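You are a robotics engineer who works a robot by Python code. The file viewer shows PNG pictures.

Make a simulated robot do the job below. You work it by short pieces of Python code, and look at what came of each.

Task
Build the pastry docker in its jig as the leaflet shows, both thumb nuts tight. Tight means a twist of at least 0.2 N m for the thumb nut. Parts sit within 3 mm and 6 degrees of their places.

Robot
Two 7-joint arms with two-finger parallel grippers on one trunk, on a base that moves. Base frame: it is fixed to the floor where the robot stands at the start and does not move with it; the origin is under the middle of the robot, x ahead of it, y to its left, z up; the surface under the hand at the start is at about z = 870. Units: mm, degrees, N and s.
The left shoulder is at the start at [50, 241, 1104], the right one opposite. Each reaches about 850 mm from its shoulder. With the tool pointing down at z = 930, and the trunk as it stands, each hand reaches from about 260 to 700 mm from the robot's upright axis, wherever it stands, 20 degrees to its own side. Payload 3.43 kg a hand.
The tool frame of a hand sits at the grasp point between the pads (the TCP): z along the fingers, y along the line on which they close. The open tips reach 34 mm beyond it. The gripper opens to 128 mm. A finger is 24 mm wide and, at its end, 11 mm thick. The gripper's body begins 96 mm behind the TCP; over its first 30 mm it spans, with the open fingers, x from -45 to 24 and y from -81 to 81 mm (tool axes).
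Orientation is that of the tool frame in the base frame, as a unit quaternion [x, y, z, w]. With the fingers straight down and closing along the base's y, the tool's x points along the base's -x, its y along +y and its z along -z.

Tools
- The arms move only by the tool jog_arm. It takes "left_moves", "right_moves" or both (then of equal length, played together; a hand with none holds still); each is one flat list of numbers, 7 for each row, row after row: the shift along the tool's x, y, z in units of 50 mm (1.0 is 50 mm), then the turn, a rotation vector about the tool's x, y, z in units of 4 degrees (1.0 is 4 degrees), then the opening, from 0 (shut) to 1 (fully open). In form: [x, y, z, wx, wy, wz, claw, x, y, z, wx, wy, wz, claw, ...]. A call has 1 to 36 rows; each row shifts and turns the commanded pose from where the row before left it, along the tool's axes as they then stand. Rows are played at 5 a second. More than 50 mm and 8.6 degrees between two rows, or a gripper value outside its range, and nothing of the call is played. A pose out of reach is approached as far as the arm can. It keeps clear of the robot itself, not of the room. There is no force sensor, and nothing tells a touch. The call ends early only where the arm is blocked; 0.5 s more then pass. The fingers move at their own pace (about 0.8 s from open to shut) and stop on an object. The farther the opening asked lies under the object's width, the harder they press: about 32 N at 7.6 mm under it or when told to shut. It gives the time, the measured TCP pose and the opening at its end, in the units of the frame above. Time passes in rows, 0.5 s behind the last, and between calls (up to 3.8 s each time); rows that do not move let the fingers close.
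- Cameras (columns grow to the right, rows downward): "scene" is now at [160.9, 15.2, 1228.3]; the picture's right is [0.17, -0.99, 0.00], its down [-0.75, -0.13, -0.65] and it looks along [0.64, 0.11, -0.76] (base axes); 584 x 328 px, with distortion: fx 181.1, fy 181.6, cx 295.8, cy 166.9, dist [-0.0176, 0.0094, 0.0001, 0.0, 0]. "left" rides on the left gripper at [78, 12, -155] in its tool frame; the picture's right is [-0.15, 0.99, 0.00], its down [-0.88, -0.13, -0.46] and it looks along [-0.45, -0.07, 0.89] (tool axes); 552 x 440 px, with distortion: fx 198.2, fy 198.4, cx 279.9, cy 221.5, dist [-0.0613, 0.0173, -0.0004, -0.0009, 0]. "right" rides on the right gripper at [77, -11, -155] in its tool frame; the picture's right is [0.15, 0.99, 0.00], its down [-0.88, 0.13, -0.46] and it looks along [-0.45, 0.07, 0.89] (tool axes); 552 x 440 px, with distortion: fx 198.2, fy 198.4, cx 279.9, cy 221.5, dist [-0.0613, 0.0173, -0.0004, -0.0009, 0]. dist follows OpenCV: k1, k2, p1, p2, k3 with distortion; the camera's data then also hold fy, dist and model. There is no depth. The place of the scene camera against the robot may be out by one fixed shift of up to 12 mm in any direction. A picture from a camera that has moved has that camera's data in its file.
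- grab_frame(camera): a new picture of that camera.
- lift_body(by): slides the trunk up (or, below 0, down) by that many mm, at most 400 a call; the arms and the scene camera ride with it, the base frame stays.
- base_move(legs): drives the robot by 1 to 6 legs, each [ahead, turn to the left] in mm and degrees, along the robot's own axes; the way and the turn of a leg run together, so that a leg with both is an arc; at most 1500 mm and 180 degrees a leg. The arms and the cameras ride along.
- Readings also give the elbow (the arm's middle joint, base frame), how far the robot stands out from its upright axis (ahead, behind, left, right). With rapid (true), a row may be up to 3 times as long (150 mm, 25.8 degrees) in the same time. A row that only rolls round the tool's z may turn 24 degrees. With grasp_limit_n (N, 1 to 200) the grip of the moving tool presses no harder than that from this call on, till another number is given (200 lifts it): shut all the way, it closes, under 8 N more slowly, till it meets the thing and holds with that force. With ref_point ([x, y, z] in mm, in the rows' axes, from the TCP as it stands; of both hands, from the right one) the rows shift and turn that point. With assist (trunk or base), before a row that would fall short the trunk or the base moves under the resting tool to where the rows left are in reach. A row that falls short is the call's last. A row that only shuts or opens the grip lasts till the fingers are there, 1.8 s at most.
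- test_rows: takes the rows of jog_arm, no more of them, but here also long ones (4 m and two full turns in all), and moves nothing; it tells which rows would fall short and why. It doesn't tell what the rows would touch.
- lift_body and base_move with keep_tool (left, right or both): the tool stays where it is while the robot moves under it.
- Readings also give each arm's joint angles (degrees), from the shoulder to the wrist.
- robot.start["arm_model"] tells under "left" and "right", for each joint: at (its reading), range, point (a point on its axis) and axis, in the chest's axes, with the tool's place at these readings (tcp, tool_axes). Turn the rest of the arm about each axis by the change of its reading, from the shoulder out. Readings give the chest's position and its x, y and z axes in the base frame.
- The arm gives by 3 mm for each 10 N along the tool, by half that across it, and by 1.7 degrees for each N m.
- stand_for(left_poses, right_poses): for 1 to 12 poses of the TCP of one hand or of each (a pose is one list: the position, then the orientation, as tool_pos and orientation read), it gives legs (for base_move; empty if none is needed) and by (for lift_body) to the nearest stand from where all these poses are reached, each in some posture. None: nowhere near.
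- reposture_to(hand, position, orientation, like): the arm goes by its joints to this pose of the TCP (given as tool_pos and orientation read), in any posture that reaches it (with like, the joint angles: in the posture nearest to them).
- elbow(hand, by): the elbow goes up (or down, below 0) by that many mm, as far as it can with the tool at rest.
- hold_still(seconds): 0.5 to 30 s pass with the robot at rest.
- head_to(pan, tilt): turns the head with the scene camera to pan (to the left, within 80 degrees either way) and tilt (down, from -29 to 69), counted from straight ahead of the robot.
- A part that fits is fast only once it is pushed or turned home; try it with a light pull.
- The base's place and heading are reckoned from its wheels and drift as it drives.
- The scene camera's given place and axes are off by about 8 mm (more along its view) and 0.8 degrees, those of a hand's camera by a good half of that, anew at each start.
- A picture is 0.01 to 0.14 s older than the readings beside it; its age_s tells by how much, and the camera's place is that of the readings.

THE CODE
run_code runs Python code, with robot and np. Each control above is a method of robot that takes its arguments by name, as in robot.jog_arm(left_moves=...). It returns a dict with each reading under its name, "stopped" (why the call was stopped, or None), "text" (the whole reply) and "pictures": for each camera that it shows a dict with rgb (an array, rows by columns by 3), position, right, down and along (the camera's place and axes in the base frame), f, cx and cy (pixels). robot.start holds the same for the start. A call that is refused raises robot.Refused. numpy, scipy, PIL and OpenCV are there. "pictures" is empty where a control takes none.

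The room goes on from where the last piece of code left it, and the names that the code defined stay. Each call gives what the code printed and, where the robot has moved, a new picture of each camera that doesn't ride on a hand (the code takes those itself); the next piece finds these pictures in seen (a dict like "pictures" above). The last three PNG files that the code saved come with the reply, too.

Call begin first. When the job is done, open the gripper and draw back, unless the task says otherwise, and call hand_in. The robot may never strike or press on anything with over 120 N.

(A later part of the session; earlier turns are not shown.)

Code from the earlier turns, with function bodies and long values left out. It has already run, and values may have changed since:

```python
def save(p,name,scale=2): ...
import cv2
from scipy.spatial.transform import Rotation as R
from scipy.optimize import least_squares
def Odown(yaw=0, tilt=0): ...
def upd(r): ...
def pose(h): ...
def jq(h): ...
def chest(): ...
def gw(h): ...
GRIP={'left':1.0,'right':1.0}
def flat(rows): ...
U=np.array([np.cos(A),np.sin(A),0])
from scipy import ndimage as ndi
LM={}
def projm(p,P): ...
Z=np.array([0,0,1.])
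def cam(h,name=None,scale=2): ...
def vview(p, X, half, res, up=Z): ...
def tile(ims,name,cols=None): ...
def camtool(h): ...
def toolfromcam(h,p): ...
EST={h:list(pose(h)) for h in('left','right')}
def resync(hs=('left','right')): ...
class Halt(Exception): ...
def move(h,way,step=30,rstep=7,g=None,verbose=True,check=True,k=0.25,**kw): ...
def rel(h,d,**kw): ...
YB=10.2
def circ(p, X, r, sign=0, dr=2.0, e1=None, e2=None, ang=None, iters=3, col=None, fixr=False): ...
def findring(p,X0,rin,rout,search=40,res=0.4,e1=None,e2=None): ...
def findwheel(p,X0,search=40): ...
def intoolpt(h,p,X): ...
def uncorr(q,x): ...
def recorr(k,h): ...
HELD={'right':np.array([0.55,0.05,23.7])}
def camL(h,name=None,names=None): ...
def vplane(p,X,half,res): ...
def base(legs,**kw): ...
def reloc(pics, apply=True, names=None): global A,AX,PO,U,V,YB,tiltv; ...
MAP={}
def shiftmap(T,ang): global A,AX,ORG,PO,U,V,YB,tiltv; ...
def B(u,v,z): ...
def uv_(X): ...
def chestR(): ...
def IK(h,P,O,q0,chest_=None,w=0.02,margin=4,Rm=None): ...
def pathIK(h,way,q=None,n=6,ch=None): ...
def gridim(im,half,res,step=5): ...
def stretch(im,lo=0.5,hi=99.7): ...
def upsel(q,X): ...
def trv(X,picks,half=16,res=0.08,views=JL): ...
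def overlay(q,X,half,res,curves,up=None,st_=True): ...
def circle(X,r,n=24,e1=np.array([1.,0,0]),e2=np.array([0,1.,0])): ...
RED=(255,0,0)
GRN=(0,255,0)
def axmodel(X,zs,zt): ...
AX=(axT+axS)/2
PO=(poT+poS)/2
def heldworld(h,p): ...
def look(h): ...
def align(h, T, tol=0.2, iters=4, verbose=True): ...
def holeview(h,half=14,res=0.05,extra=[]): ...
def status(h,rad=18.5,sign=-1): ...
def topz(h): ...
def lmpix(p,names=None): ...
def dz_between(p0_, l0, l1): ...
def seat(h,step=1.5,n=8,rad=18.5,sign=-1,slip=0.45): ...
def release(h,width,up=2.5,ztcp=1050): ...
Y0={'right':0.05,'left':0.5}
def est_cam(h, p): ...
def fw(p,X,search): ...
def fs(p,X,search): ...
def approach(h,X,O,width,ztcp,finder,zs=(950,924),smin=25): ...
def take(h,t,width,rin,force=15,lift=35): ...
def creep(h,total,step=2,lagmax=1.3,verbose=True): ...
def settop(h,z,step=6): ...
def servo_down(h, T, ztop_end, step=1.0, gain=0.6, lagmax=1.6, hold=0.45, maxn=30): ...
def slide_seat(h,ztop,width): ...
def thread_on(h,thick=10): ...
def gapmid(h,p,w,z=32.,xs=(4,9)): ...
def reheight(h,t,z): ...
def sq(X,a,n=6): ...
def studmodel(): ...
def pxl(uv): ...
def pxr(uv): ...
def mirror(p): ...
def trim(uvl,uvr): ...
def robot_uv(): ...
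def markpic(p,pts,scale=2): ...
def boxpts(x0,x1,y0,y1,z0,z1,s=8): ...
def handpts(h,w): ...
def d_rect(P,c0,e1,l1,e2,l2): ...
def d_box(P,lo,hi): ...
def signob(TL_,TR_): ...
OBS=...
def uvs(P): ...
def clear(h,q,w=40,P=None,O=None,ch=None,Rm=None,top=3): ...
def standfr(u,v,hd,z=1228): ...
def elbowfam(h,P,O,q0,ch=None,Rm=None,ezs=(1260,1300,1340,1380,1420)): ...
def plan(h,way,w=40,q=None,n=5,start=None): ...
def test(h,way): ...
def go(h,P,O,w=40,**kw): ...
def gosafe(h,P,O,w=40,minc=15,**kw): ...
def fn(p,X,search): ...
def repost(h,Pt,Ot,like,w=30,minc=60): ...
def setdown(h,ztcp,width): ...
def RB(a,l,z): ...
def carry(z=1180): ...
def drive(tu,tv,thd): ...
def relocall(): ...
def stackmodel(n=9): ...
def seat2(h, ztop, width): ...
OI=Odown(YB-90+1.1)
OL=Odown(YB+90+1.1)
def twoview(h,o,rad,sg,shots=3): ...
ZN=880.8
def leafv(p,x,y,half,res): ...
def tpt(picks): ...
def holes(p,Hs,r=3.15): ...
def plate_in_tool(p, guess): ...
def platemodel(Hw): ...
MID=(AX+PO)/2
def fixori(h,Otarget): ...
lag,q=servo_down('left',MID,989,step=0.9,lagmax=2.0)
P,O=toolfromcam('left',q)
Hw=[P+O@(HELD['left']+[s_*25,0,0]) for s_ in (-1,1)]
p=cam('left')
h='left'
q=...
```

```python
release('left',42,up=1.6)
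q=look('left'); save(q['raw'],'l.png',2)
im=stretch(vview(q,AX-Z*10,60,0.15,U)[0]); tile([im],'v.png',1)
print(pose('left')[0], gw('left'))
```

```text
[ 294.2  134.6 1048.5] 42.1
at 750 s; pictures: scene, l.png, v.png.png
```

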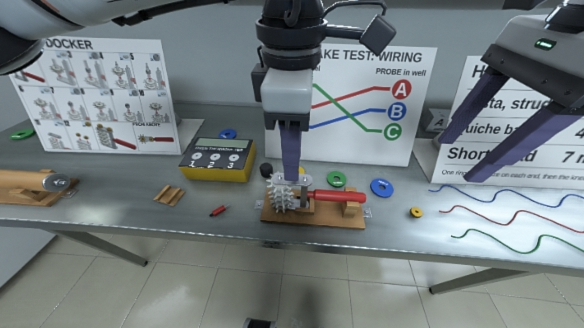

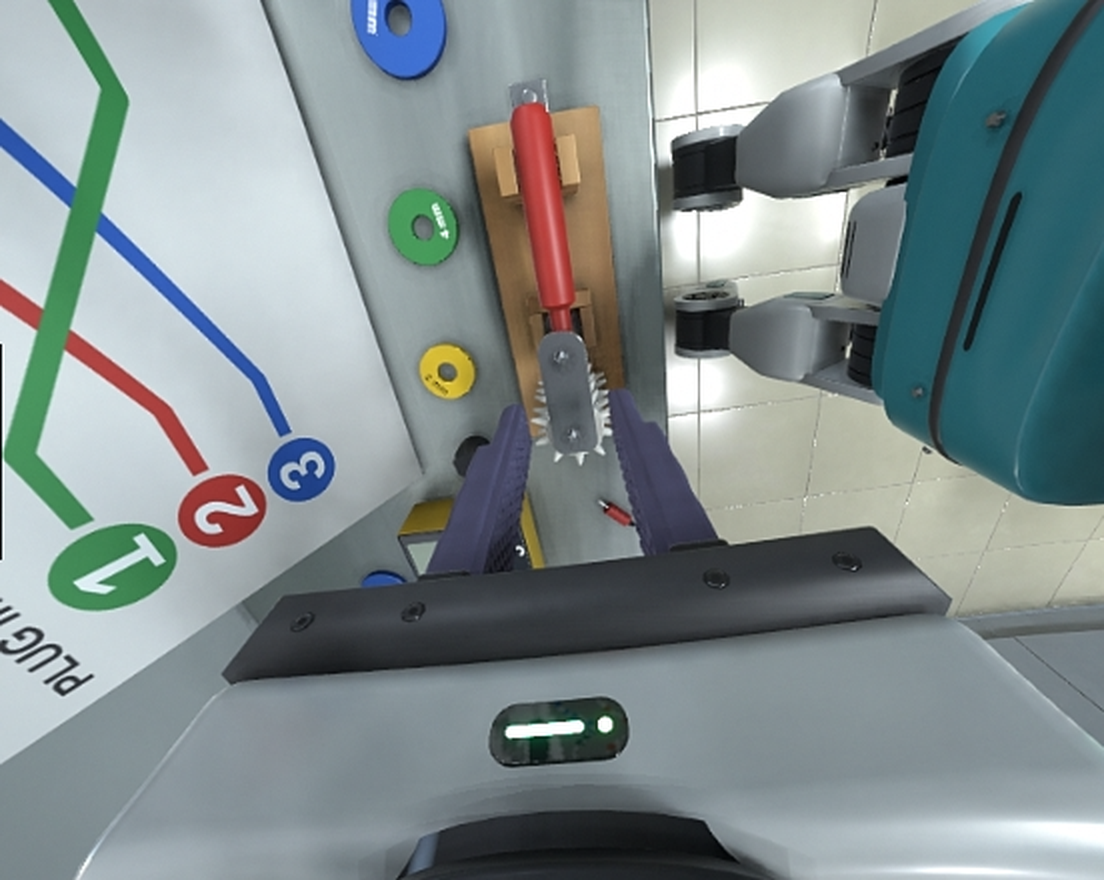

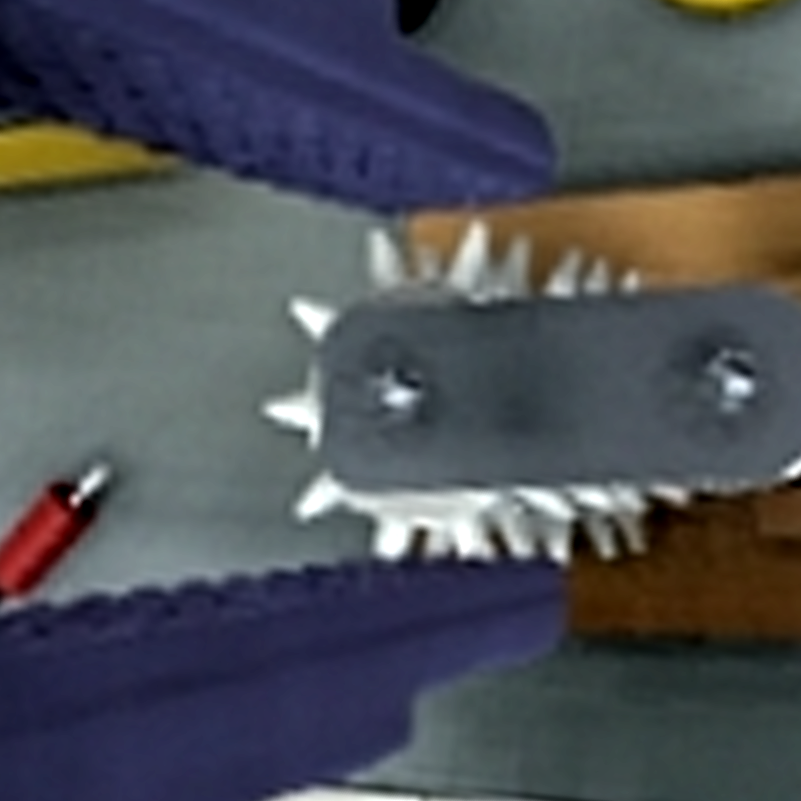

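```python
print(MAP['nutA'], uv_(MAP['nutA']))
```

```text
[ 354.44 -151.77  882.  ] [ 320.66 -215.15  882.  ]
at 750 s; pictures: none, as the robot has not moved
```

```python
move('left',[(B(315,185,1060),OL)],g=0.55)
move('left',[(B(315,180,1025),Odown(YB+90,-45))])
ql=look('left'); print(ql['n'])
t,p=approach('right',MAP['nutA'],OI,40,906.5,fn,zs=(990,950,924))
save(p,'r.png',2)
tile([overlay(ql,MID-Z*15,60,0.13,studmodel(),Z)],'v',1)
```

```text
left at [ 278.1  239.2 1057.5] err [-0.44 -1.96 -2.5 ] ang [-0.4, -0.12, 0.22] grip 70.3 q [106.1  38.8 -81.8 110.9 -71.3 102.  -13.6] cz 1151.4 t 751.7
left at [ 279.8  236.9 1023.5] err [ 0.38  0.66 -1.5 ] ang [0.07, 0.37, 0.09] grip 70.3 q [ 80.1  67.6 -70.5 118.4 -58.9  66.4 -42.9] cz 1151.4 t 753.6
6
 z 990 part [ 321.84 -213.1   880.8 ] moved [0.8  2.23] score 39 r 3.07 e 0.01 cam z 990.2 read z 990.9
 z 950 part [ 320.82 -214.43  880.8 ] moved [-0.77 -1.49] score 28 r 3.46 e 0.09 cam z 947.6 read z 948.2
 z 924 part [ 320.62 -213.88  880.8 ] moved [-0.3   0.51] score 28 r 3.28 e 0.08 cam z 922.2 read z 922.0
 z 906.5 part [ 321.73 -213.55  880.8 ] moved [1.04 0.53] score 25 r 3.38 e 0.13 cam z 906.6 read z 906.1
Traceback (most recent call last):
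  File "code121", line 4, in <module>
    t,p=approach('right',MAP['nutA'],OI,40,906.5,fn,zs=(990,950,924))
        ~~~~~~~~^^^^^^^^^^^^^^^^^^^^^^^^^^^^^^^^^^^^^^^^^^^^^^^^^^^^^
  File "code51", line 22, in approach
    if s<smin or e>0.3: save(p,'w.png',2); raise Halt('part not seen well')
                                           ^^^^^^^^^^^^^^^^^^^^^^^^^^^^^^^^
Halt: part not seen well
at 760 s; pictures: scene, w.png
```

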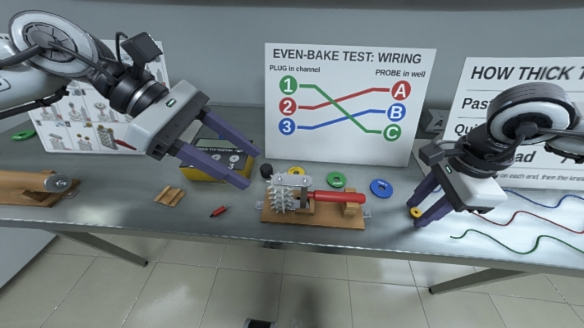

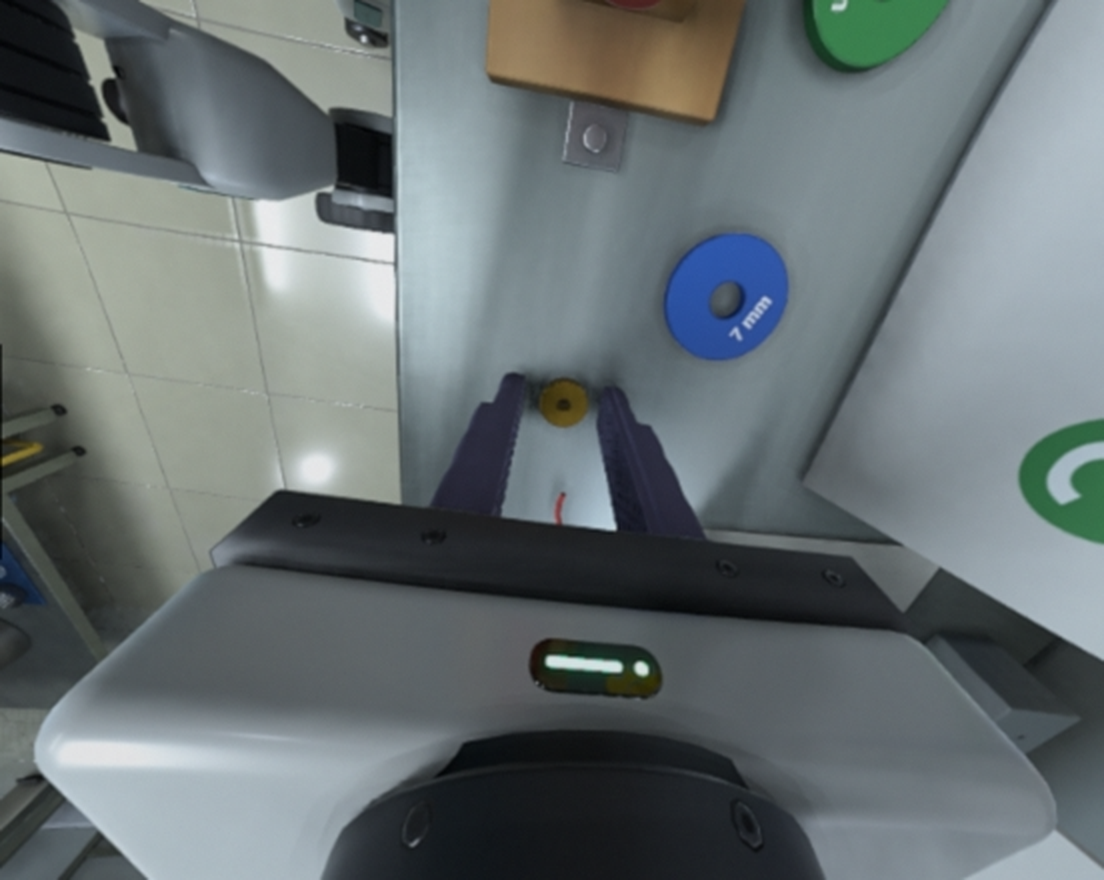

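```python
h='right'
p=cam(h); pe=est_cam(h,p); Xn,s,r,e=fn(pe,B(321.7,-213.5,ZN),8); t=EST[h][1].T@(Xn-EST[h][0]); print(t,s,r,e)
tile([overlay(ql,MID-Z*15,60,0.13,studmodel(),Z)],'v',1)
if abs(t[0])>0.6 or abs(t[1])>1:
    rel(h,EST[h][1]@np.array([t[0],t[1]-Y0[h],0]))
    p=cam(h); pe=est_cam(h,p); Xn,s,r,e=fn(pe,Xn,8); t=EST[h][1].T@(Xn-EST[h][0]); print(t,s,r,e)
```

```text
[ 0.16  1.19 25.7 ] 27.427318572998047 3.4900027250430683 0.0927586469082407
right at [ 355.1 -151.4  907.5] err [-0.11 -1.25  1.  ] ang [0.18, -0.15, 0.22] grip 40.0 q [ 92.5  60.2 -95.  119.  -90.4  86.8 -32.7] cz 1152.5 t 760.9
[ 0.24  0.22 25.7 ] 28.45718002319336 3.4087781307025526 0.09009467697899198
at 761 s; pictures: scene, v.png
```

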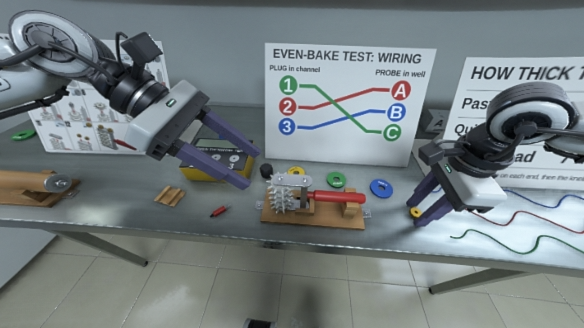

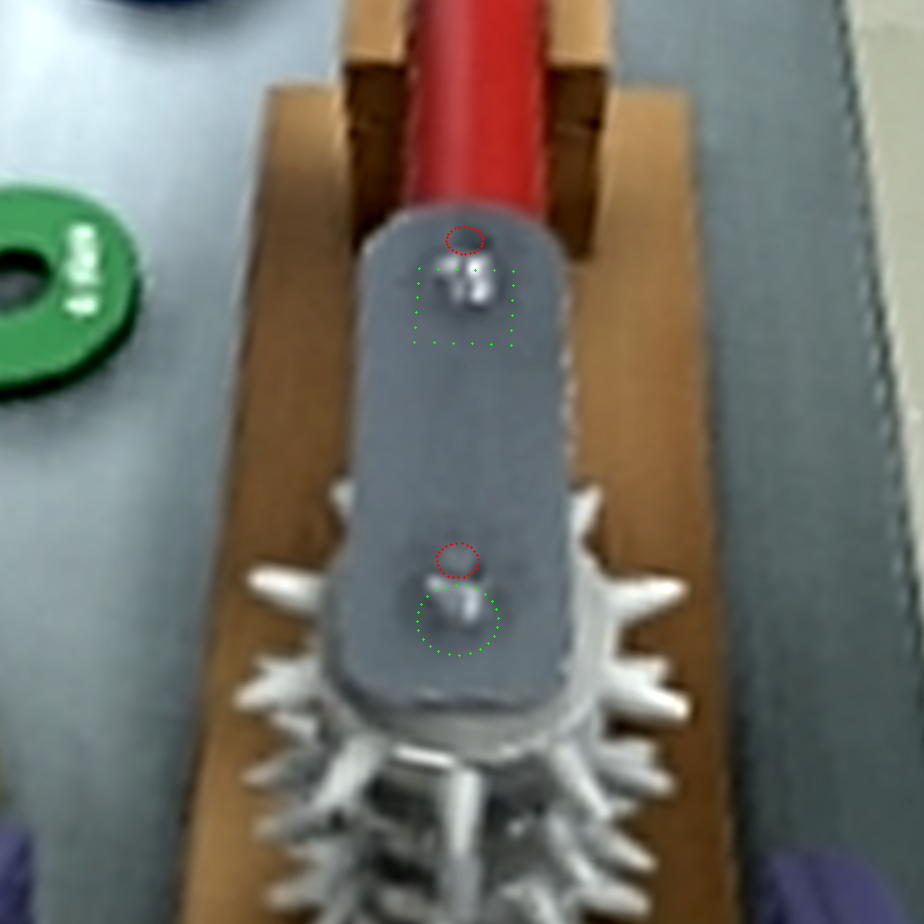

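```python
p=take('right',t,24.5,3.1,force=20,lift=35)
move('right',[(B(320,-214,1040),OI)],step=25)
move('left',[(B(315,175,1025),Odown(YB+90,-45))])
move('right',[(B(313,0,1040),OI)],step=25)
def nutfit(q,X):
    X1,r1,e1=circ(q,X,12.3,0,dr=1.5,col=None)
    X2,r2,e2=circ(q,X,3.1,1,dr=1.3)
    return X1,r1,e1,X2,r2,e2
qh=look('right'); qo=look('left'); Xh,O=heldworld('right',qh); print(qh['n'],qo['n'],uv_(Xh))
cv=[(circle(Xh,12.3,48),RED),(circle(Xh,3.1),RED),(circle(Xh-Z*10,12.3,48),GRN)]
tile([overlay(qh,Xh,25,0.07,cv,U),overlay(qo,Xh,25,0.07,cv,Z)],'v',2)
```

```text
grip 24.5
 held (array([-0.93,  0.13, 25.7 ]), np.float64(1.7100349018455867), 0.13593156451600358) grip 24.5
right at [ 354.1 -152.  1039.4] err [ 0.51 -1.25 -0.6 ] ang [-0.03, 0.32, 0.22] grip 24.5 q [107.7  58.1 -87.1 113.8 -73.7 102.6 -33.6] cz 1149.7 t 765.0
left at [ 280.5  230.7 1025. ] err [ 0.2  -0.62  0.  ] ang [0.21, 0.39, 0.09] grip 70.3 q [ 80.4  66.7 -70.6 118.5 -59.4  66.3 -41.8] cz 1149.7 t 765.5
right at [ 309.2   60.  1038.9] err [ 0.11  1.31 -1.1 ] ang [-0.15, -0.18, -0.19] grip 24.5 q [108.7  20.9 -87.8 102.7 -71.1  94.8  -8. ] cz 1147.2 t 767.8
3 4 [ 314.8    -0.1  1012.38]
at 768 s; pictures: scene, v.png
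```

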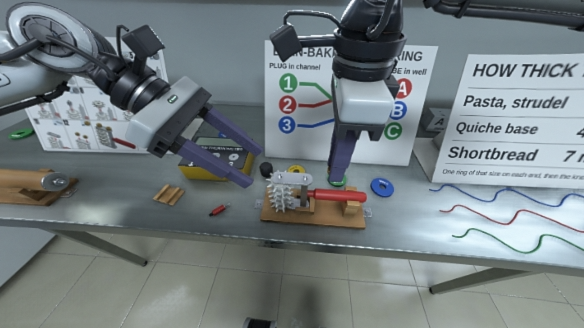

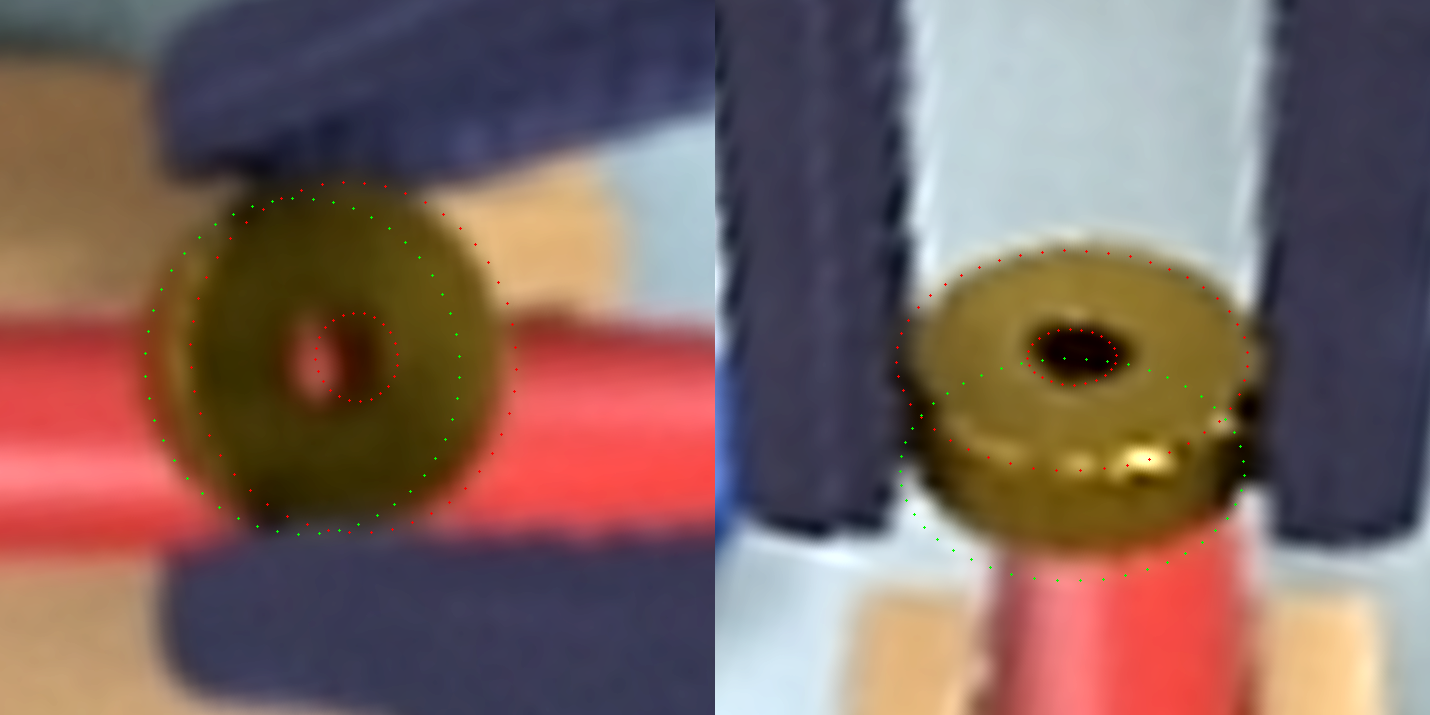

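```python
def nutedge(q,X,half=20,res=0.1):
    # outline points (unit rays) of the brass nut round X
    im,e1,e2=vview(q,X,half,res,upsel(q,X)); f=im.astype('f4')+1
    y=(np.minimum(f[...,0],f[...,1]*1.25)-f[...,2])/(f.sum(2)/3+25)
    gr=f[...,1]/f[...,0]
    m=((y>0.28)&(gr>0.62)).astype('u1'); m=cv2.morphologyEx(m,cv2.MORPH_OPEN,np.ones((9,9),'u1'))
    n,lab,stt,cen=cv2.connectedComponentsWithStats(m); c=im.shape[0]/2
    k=1+np.argmax([stt[i,4]/(1+np.hypot(*(cen[i]-c))/60) for i in range(1,n)])
    cs,_=cv2.findContours((lab==k).astype('u1'),cv2.RETR_EXTERNAL,cv2.CHAIN_APPROX_NONE); c_=max(cs,key=len)[::8,0].astype(float)
    W=X+(c_[:,:1]*res-half)*e1+(c_[:,1:]*res-half)*e2
    return W,im,c_
def silres(q,W,X,r,th,ax=Z,rho=0.8):
    o=q['position']; d=(X-ax*th/2-o); D=np.linalg.norm(d); d/=D; e1=np.cross(d,[0.3,0.2,1]); e1/=np.linalg.norm(e1); e2=np.cross(d,e1)
    pr=lambda P:(lambda w:np.c_[w@e1,w@e2]*D/(w@d)[:,None])(P-o)
    a=np.cross(ax,[1.,0,0]); a/=np.linalg.norm(a); b=np.cross(ax,a)
    C=pr(np.r_[circle(X-ax*rho,r-rho,90,a,b),circle(X-ax*(th-rho),r-rho,90,a,b)]); p=pr(W)
    an=np.radians(np.arange(0,360,2)); N=np.c_[np.cos(an),np.sin(an)]; sup=(C@N.T).max(0)+rho
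    return (p@N.T-sup).max(1)
def nutjoint(qs,X0,r=12.0,th=8.5,free=True):
    Ws=[nutedge(q,X0-Z*4)[0] for q in qs]
    f=lambda x:np.r_[np.concatenate([silres(q,W,x[:3],x[3],x[4]) for q,W in zip(qs,Ws)]),(x[3]-r)*(0.1 if free else 50),(x[4]-th)*(0.1 if free else 50)]
    s=least_squares(f,np.r_[X0,r,th],loss='cauchy',f_scale=0.25,x_scale=1,diff_step=None); return s.x,np.median(np.abs(s.fun))
x,e=nutjoint([qh,qo],Xh); print(intoolpt('right',qh,x[:3]),x[3:],e)
ims=[]
for q in (qh,qo):
    W,im,c_=nutedge(q,Xh-Z*4); im=np.ascontiguousarray(stretch(im))
    for a,b in c_: cv2.circle(im,(int(a),int(b)),1,(255,0,0),-1)
    ims.append(cv2.resize(im,None,fx=1.5,fy=1.5))
X=x[:3]; cv=[(circle(X,x[3],48),RED),(circle(X,3.1),RED),(circle(X-Z*x[4],x[3],48),GRN)]
ims+=[overlay(qh,X,20,0.067,cv,U),overlay(qo,X,20,0.067,cv,Z)]
tile(ims,'v',2)
```

```text
[-0.33  0.27 24.23] [11.62  8.63] 0.7782926430577213
at 768 s; pictures: v.png
```

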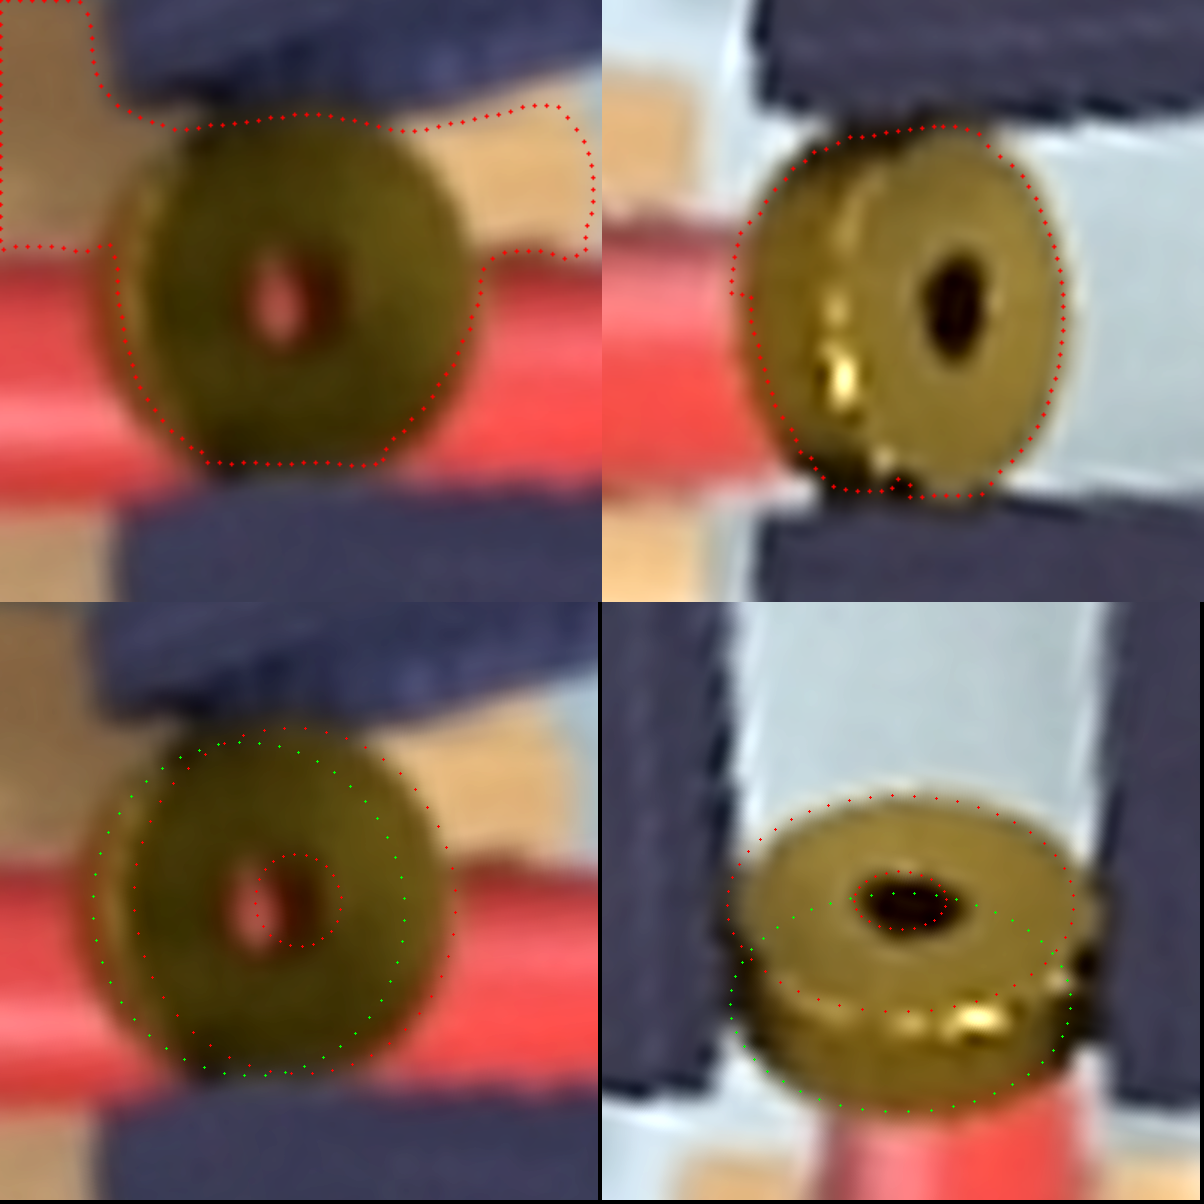

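```python
pn=p
def edgepts(q,X,r,th,ax=Z,rho=0.8,dr=1.8):
    o=q['position']; c=X-ax*th/2; d=(c-o); D=np.linalg.norm(d); d/=D; e1=np.cross(d,[0.3,0.2,1]); e1/=np.linalg.norm(e1); e2=np.cross(d,e1)
    pr=lambda P:(lambda w:np.c_[w@e1,w@e2]*D/(w@d)[:,None])(P-o)
    a=np.cross(ax,[1.,0,0]); a/=np.linalg.norm(a); b=np.cross(ax,a)
    C=pr(np.r_[circle(X-ax*rho,r-rho,180,a,b),circle(X-ax*(th-rho),r-rho,180,a,b)])
    an=np.radians(np.arange(0,360,4)); N=np.c_[np.cos(an),np.sin(an)]; S=C[(C@N.T).argmax(0)]+rho*N
    ts=np.arange(-dr,dr+1e-6,0.1); Pp=S[:,None]+N[:,None]*ts[None,:,None]; W=c+Pp[...,:1]*e1+Pp[...,1:]*e2
    uv=projm(q,W); g=q['rgb'].astype('f4').mean(2); prf=ndi.map_coordinates(g,[uv[...,1],uv[...,0]],order=3)
    gr=ndi.gaussian_filter1d(prf,3,axis=1,order=1,mode='nearest'); k=gr.argmax(1); ok=(gr.max(1)>1.5)&(k>0)&(k<len(ts)-1)
    return W[np.arange(len(k)),k][ok]
def nutjoint(qs,X0,r=12.0,th=9,free=True,ax=Z):
    x=np.r_[X0,r,th]
    for it in range(3):
        Ws=[edgepts(q,x[:3],x[3],x[4],ax) for q in qs]
        f=lambda x:np.r_[np.concatenate([silres(q,W,x[:3],x[3],x[4],ax) for q,W in zip(qs,Ws)]),(x[3]-r)*(0.1 if free else 50),(x[4]-th)*(0.1 if free else 50)]
        s=least_squares(f,x,loss='cauchy',f_scale=0.25); x=s.x
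    return x,np.median(np.abs(s.fun)),[len(W) for W in Ws]
res=[]
for i in range(3):
    if i: rel('right',[(5,6,-4),(-5,6,-4)][i%2],verbose=False)
    qh=look('right'); qo=look('left'); Xh,O=heldworld('right',qh); q2=dict(qh); q2['rgb']=pn['rgb']
    x,e,n=nutjoint([q2,qo],Xh,ax=-O[:,2]); b=circ(qo,x[:3],3.2,1,dr=1.5)
    res.append(intoolpt('right',qh,x[:3])); print(qh['n'],qo['n'],res[-1],x[3:],e,n,'bore',intoolpt('right',qh,b[0]),b[1:])
X=x[:3]; cv=[(circle(X,x[3],48),RED),(circle(X,3.1),RED),(circle(X-Z*x[4],x[3],48),GRN)]
tile([overlay(q2,X,20,0.067,cv,U),overlay(qo,X,20,0.067,cv,Z)],'v',2)
```

```text
3 4 [ 0.7  -0.43 23.36] [12.05  9.64] 0.1970334292182807 [60, 70] bore [ 1.56 -0.52 23.35] (np.float64(3.2131234458369504), 0.14666088390820342)
3 5 [ 0.92 -0.08 23.22] [12.26  8.92] 0.18005014000324238 [60, 68] bore [ 1.15 -0.2  23.22] (np.float64(3.377206630376003), 0.1364335203919205)
0 4 [ 0.51  0.28 24.21] [12.36  9.13] 0.10186784008672234 [60, 71] bore [ 0.86  0.21 24.21] (np.float64(3.5518473959200034), 0.11280210405748514)
at 769 s; pictures: scene, v.png
```

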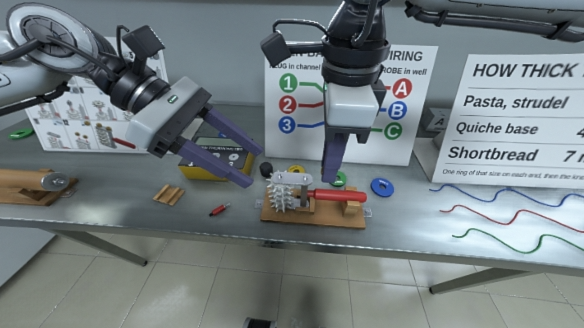

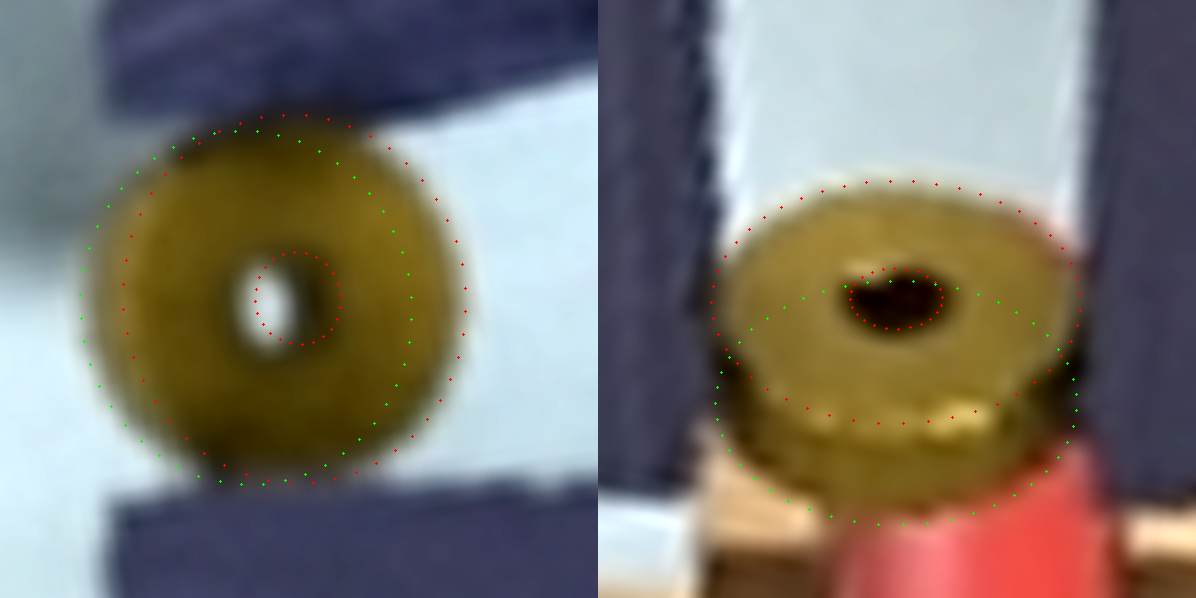

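```python
HELD['right']=np.array([0.5,0.05,24.2]); h='right'
print(OBS if len(str(OBS))<1500 else 'OBS long')
move('left',[(B(315,190,1005),Odown(YB+90,-50))])
T=PO+Z*(9+9); move(h,[(T-OI@HELD[h],OI)],step=10)
fixori(h,OI)
q=align(h,PO,0.25,5)
qo=look('left'); Xh,O=heldworld(h,q); print(qo['n'],'bore by observer',uv_(circ(qo,Xh,3.3,1,dr=1.5)[0]),'own',uv_(Xh))
def nutcv(X): return [(circle(X,12.25,48),RED),(circle(X,3.1),RED),(circle(X-Z*9,12.25,48),GRN),(circle(PO,2.4),GRN),(circle(AX,2.4),GRN)]
tile([overlay(q,Xh-Z*8,28,0.08,nutcv(Xh),U),overlay(qo,Xh-Z*8,28,0.08,nutcv(Xh),Z)],'v',2)
```

```text
{'thick': <function signob.<locals>.f at 0x7f7f6b7000e0>, 'leaf': <function signob.<locals>.f at 0x7f7f6b7007c0>, 'wiring': <function signob.<locals>.f at 0x7f7f6b9bba60>, 'wall': <function <lambda> at 0x7f7f6b9bb920>, 'frame': <function <lambda> at 0x7f7f6b700720>, 'lowwin': <function <lambda> at 0x7f7f6b700540>, 'block': <function <lambda> at 0x7f7f6b7004a0>}
left at [ 277.   247.2 1004.5] err [-0.66  1.12 -0.5 ] ang [-0.06, -0.14, -0.03] grip 70.3 q [ 75.6  71.7 -72.3 118.  -54.3  61.1 -52.8] cz 1151.0 t 769.6
right at [ 301.3  112.3 1032.3] err [ 3.44  0.09 -1.4 ] ang [0.02, -0.16, -0.19] grip 24.5 q [107.7  11.3 -88.2  95.8 -72.3  93.5  -5.6] cz 1150.8 t 771.8
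 ori err [0.11 0.29 0.37]
 align n 0 err [-2.41  0.3 ] raw [-2.41  0.3 ] z 1008.69 lean [-0.42  0.22]
 align n 0 err [ 0.   -1.74] raw [ 0.   -1.74] z 1008.51 lean [-0.17  0.14]
 align n 0 err [1.29 2.33] raw [1.29 2.33] z 1008.23 lean [-0.15  0.14]
 align n 0 err [ 0.07 -0.55] raw [ 0.07 -0.55] z 1008.4 lean [-0.19  0.07]
 align n 0 err [ 0.29 -0.4 ] raw [ 0.29 -0.4 ] z 1008.27 lean [-0.14  0.11]
4 bore by observer [ 312.02   56.4  1008.27] own [ 311.18   55.61 1008.27]
at 775 s; pictures: scene, v.png
```

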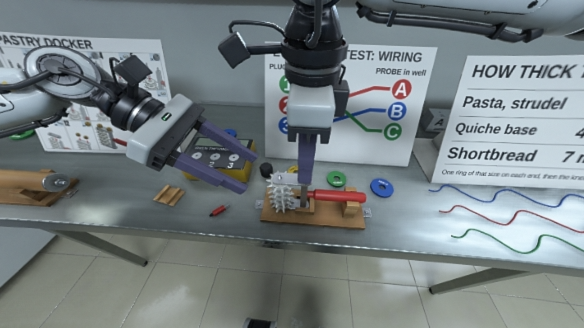

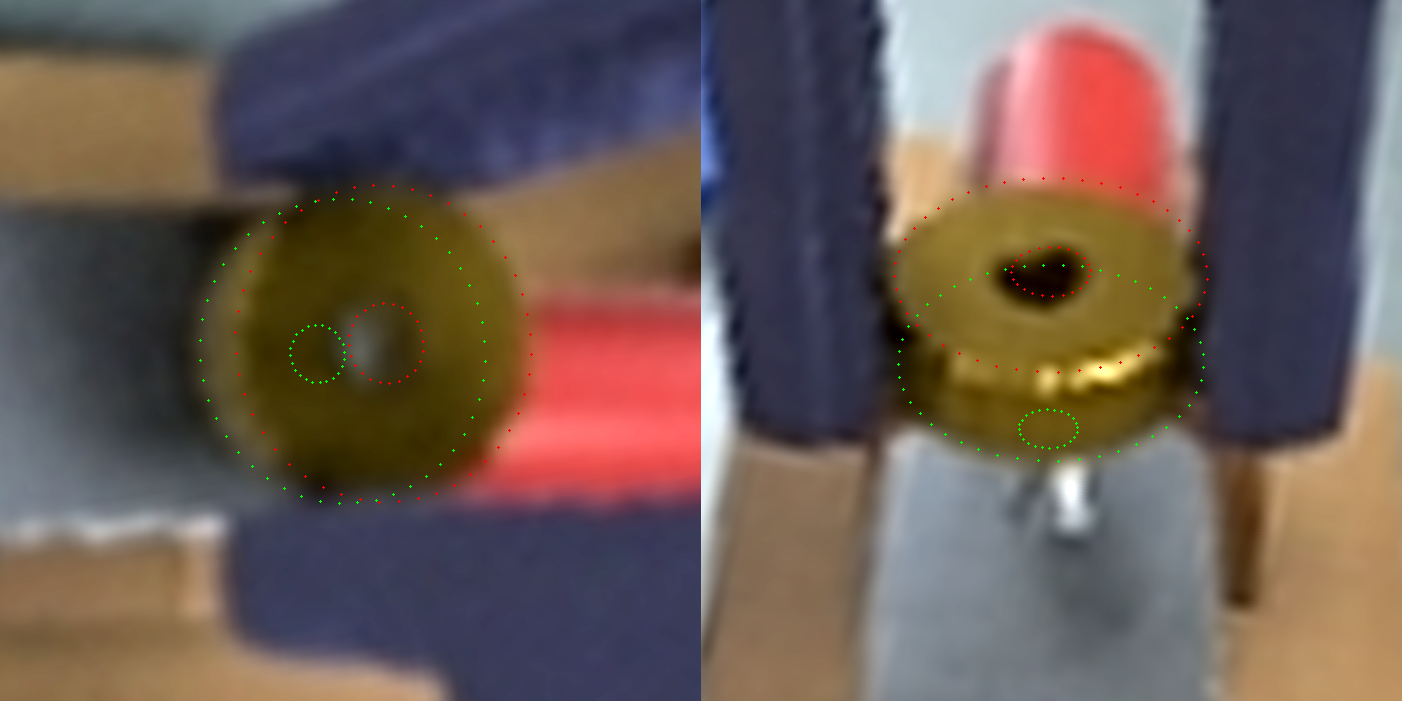

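```python
for k,v in LM.items(): print(k,uv_(v[0] if isinstance(v,(list,tuple)) else v), v[1:] if isinstance(v,(list,tuple)) else '')
save(q['raw'],'r.png',2); print(lmpix(q['raw']))
```

```text
Y [415.86  80.96 878.  ] 
G [405.75 -30.18 878.23] 
B [ 388.21 -147.85  878.31] 
B2 [559.41 329.9  878.18] 
s3 [408.99 244.82 926.5 ] 
s2 [407.24 294.78 926.37] 
s1 [405.52 344.82 926.29] 
c3 [516.1  117.8  960.05] 
c2 [ 543.06  118.21 1006.74] 
c1 [ 569.86  118.62 1053.74] 
cC [ 519.46 -175.95  960.04] 
cB [ 546.34 -175.5  1007.12] 
{'Y': array([345.76, 168.85]), 'c3': array([450.78, 169.7 ])}
at 775 s; pictures: r.png
```

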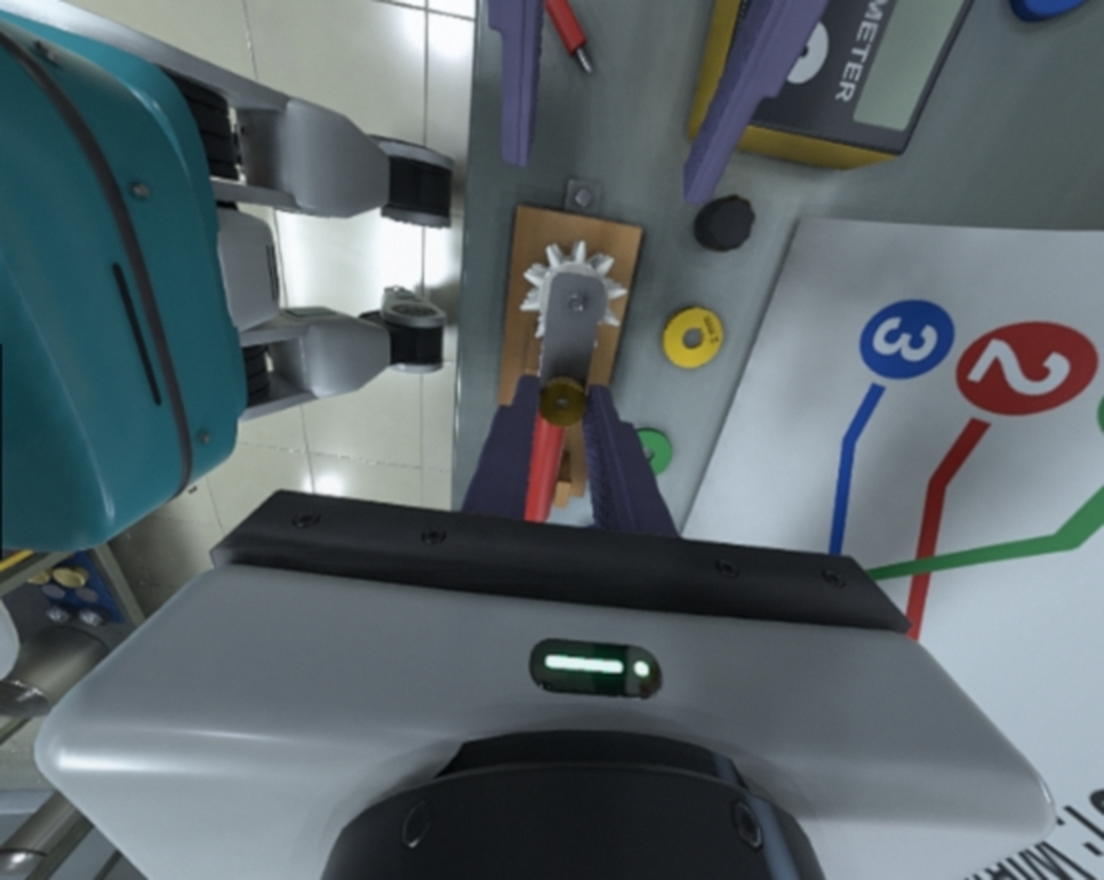

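```python
h='right'
rel(h,(0,0,5),verbose=False)
move('left',[(B(305,250,1005),Odown(YB+90,-50))],g=0.1)
T=AX+Z*(9+9); move(h,[(T+Z*5-OI@HELD[h],OI)],step=10); rel(h,(0,0,-5),verbose=False)
fixori(h,OI)
q=align(h,AX,0.25,5); print(lmpix(q['raw']).keys())
qo=look('left'); Xh,O=heldworld(h,q); print(qo['n'],'bore by observer',uv_(circ(qo,Xh,3.3,1,dr=1.5)[0]),'own',uv_(Xh))
tile([overlay(q,Xh-Z*8,28,0.08,nutcv(Xh),U),overlay(qo,Xh-Z*8,28,0.08,nutcv(Xh),Z)],'v',2)
save(q['raw'],'r.png',1.5); save(qo['raw'],'l.png',1.5)
```

```text
left at [ 256.8  303.5 1003.8] err [-0.47  0.11 -1.2 ] ang [0.1, 0.06, -0.03] grip 36.6 q [ 73.   80.3 -70.2 115.4 -48.1  67.3 -62.9] cz 1150.8 t 776.6
right at [ 287.6  160.7 1037.8] err [-0.53 -0.32 -0.9 ] ang [-0.03, 0.32, 0.38] grip 24.5 q [108.1   2.5 -87.5  87.7 -71.8  93.8  -5.2] cz 1150.8 t 778.6
 ori err [-0.22 -0.15 -0.13]
 align n 4 err [-1.1   0.63] raw [-1.48 -0.35] z 1007.6 lean [-0.1  -0.32]
 align n 5 err [0.15 0.11] raw [ 0.12 -0.4 ] z 1007.65 lean [-0.05 -0.3 ]
dict_keys(['Y', 's2', 's3', 'c3', 'c2'])
5 bore by observer [ 310.34  104.96 1007.65] own [ 310.22  104.84 1007.65]
Traceback (most recent call last):
  File "code128", line 9, in <module>
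    save(q['raw'],'r.png',1.5); save(qo['raw'],'l.png',1.5)
    ~~~~^^^^^^^^^^^^^^^^^^^^^^
  File "code1", line 9, in save
    im=Image.fromarray(p['rgb']); im=im.resize((im.width*scale,im.height*scale),Image.LANCZOS); im.save(name)
                                     ~~~~~~~~~^^^^^^^^^^^^^^^^^^^^^^^^^^^^^^^^^^^^^^^^^^^^^^^^
TypeError: 'float' object cannot be interpreted as an integer
at 780 s; pictures: scene, v.png
```

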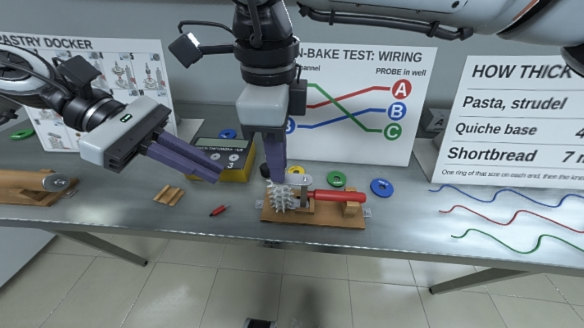

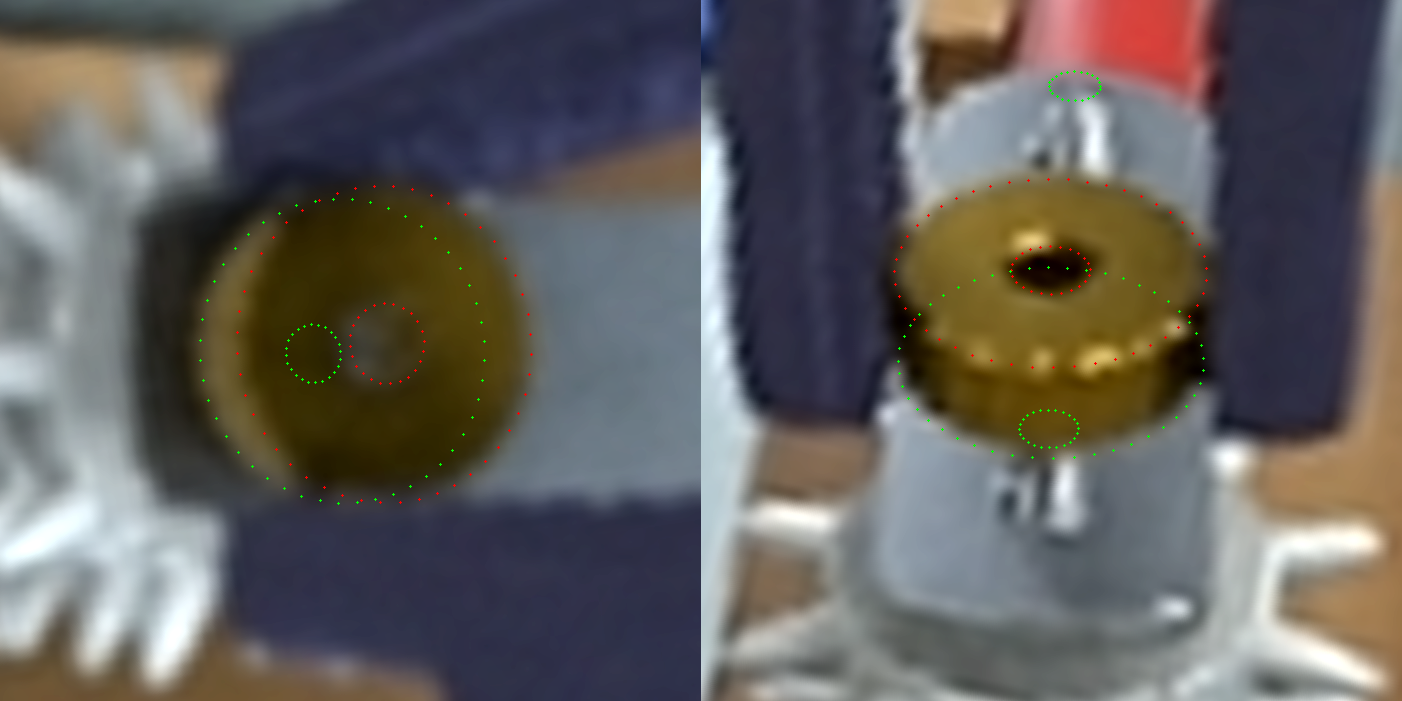

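```python
h='right'
rel(h,(0,0,-4),verbose=False)
lag,q=servo_down(h,AX,992,step=1.0,lagmax=1.4)
qo=look('left'); Xh,O=heldworld(h,q); print(lag,qo['n'],'bore by observer',uv_(circ(qo,Xh,3.3,1,dr=1.5)[0]),'own',uv_(Xh),gw(h))
tile([overlay(q,Xh-Z*8,28,0.08,nutcv(Xh),U),overlay(qo,Xh-Z*8,28,0.08,nutcv(Xh),Z)],'v',2)
```

```text
top 1004.3 cmd 1005.3 lag 0.0 err [-0.02  0.01] n 4
  top 1004.2 cmd 1004.3 lag 0.8 err [ 0.08 -0.08] n 4
  top 1002.9 cmd 1003.3 lag 0.6 err [ 1.36 -0.13] n 4
  top 1002.9 cmd 1003.0 lag 0.8 err [ 0.11 -0.11] n 4
  top 1001.9 cmd 1002.0 lag 0.9 err [ 0.17 -0.25] n 4
  top 1000.8 cmd 1001.0 lag 0.8 err [0.07 0.05] n 4
  top 999.6 cmd 1000.0 lag 0.5 err [-0.03  0.13] n 4
  top 998.2 cmd 999.0 lag 0.1 err [-0.01  0.19] n 4
  top 998.2 cmd 998.0 lag 1.1 err [-0.1   0.16] n 4
  top 998.1 cmd 997.0 lag 2.1 err [-0.11  0.07] n 4
2.066332073188505 5 bore by observer [310.7  104.49 998.11] own [310.49 104.84 998.11] 24.5
at 786 s; pictures: scene, v.png
```

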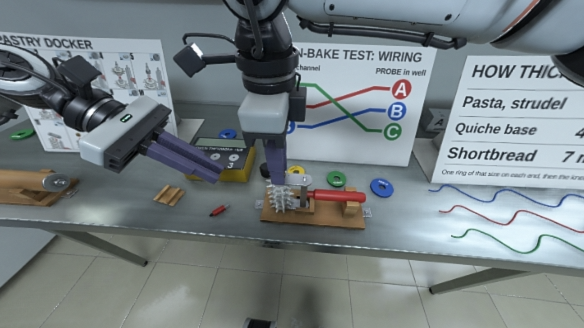

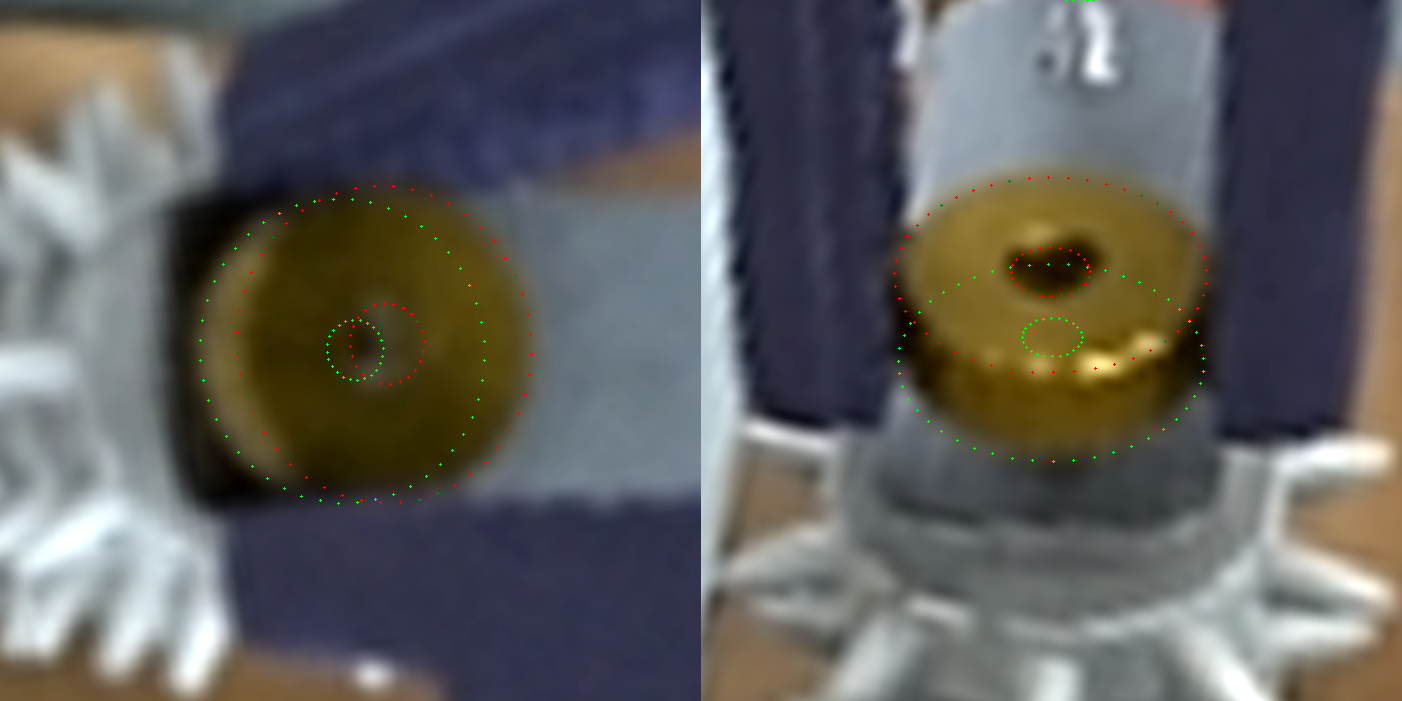

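```python
def roll(h,deg,step=20,dz=0,g=None,**kw):
    # turn about the tool axis (positive = clockwise from above); dz feeds down
    if g is not None: GRIP[h]=g
    if dz: step=min(step,8.4)
    n=int(np.ceil(abs(deg)/step-1e-9)); rows=[[0,0,dz/n/50,0,0,deg/n/4,GRIP[h]]]*n
    for i in range(0,n,36):
        r=upd(robot.jog_arm(**{h+'_moves':flat(rows[i:i+36])},**kw))
        if r['stopped'] or 'short' in r['text']: print(r['text']); resync([h]); raise Halt('stopped')
    P,O=EST[h]; EST[h]=[P+O[:,2]*dz,O@R.from_euler('z',deg,degrees=True).as_matrix()]
    P,O=pose(h); ea=R.from_matrix(EST[h][1].T@O).as_rotvec(degrees=True)
    print(' roll',deg,'pos err',P-EST[h][0],'ang err',ea.round(2),'q',jq(h),'grip',gw(h),'cz',chest()[2])
def nutobs(o,A,z0):
    # nut on the stud axis A as the other hand's camera sees it
    qo=look(o); X=np.array([A[0],A[1],z0]); b=circ(qo,X,3.4,1,dr=2.0); d=b[0]-qo['position']
    hd=np.array([d[0],d[1],0.]); L=np.linalg.norm(hd); hd/=L
    t=((X-qo['position'])@hd)/L; W=qo['position']+d*t
    return W,b,qo
roll('right',80,10); roll('right',80,10)
q=look('right'); print(q['n'],uv_(heldworld('right',q)[0]))
W,b,qo=nutobs('left',AX,998); print(qo['n'],uv_(W),b[1:])
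tile([overlay(q,W-Z*8,28,0.08,nutcv(W),U),overlay(qo,W-Z*8,28,0.08,nutcv(W),Z)],'v',2)
```

```text
roll 80 pos err [ 0.59 -0.25  0.92] ang err [-0.02  0.2   0.21] q [113.9   1.9 -96.1  88.6 -66.2  86.   73.5] grip 24.3 cz 1148.3
 roll 80 pos err [1.09 0.05 0.62] ang err [ 0.06 -0.24  0.11] q [ 122.5    0.4 -105.9   88.7  -56.3   77.5  148.8] grip 24.3 cz 1148.5
5 [311.14 105.3  998.12]
5 [311.33 105.   998.63] (np.float64(3.6702158632393855), 0.11694057202120314)
at 790 s; pictures: scene, v.png
```

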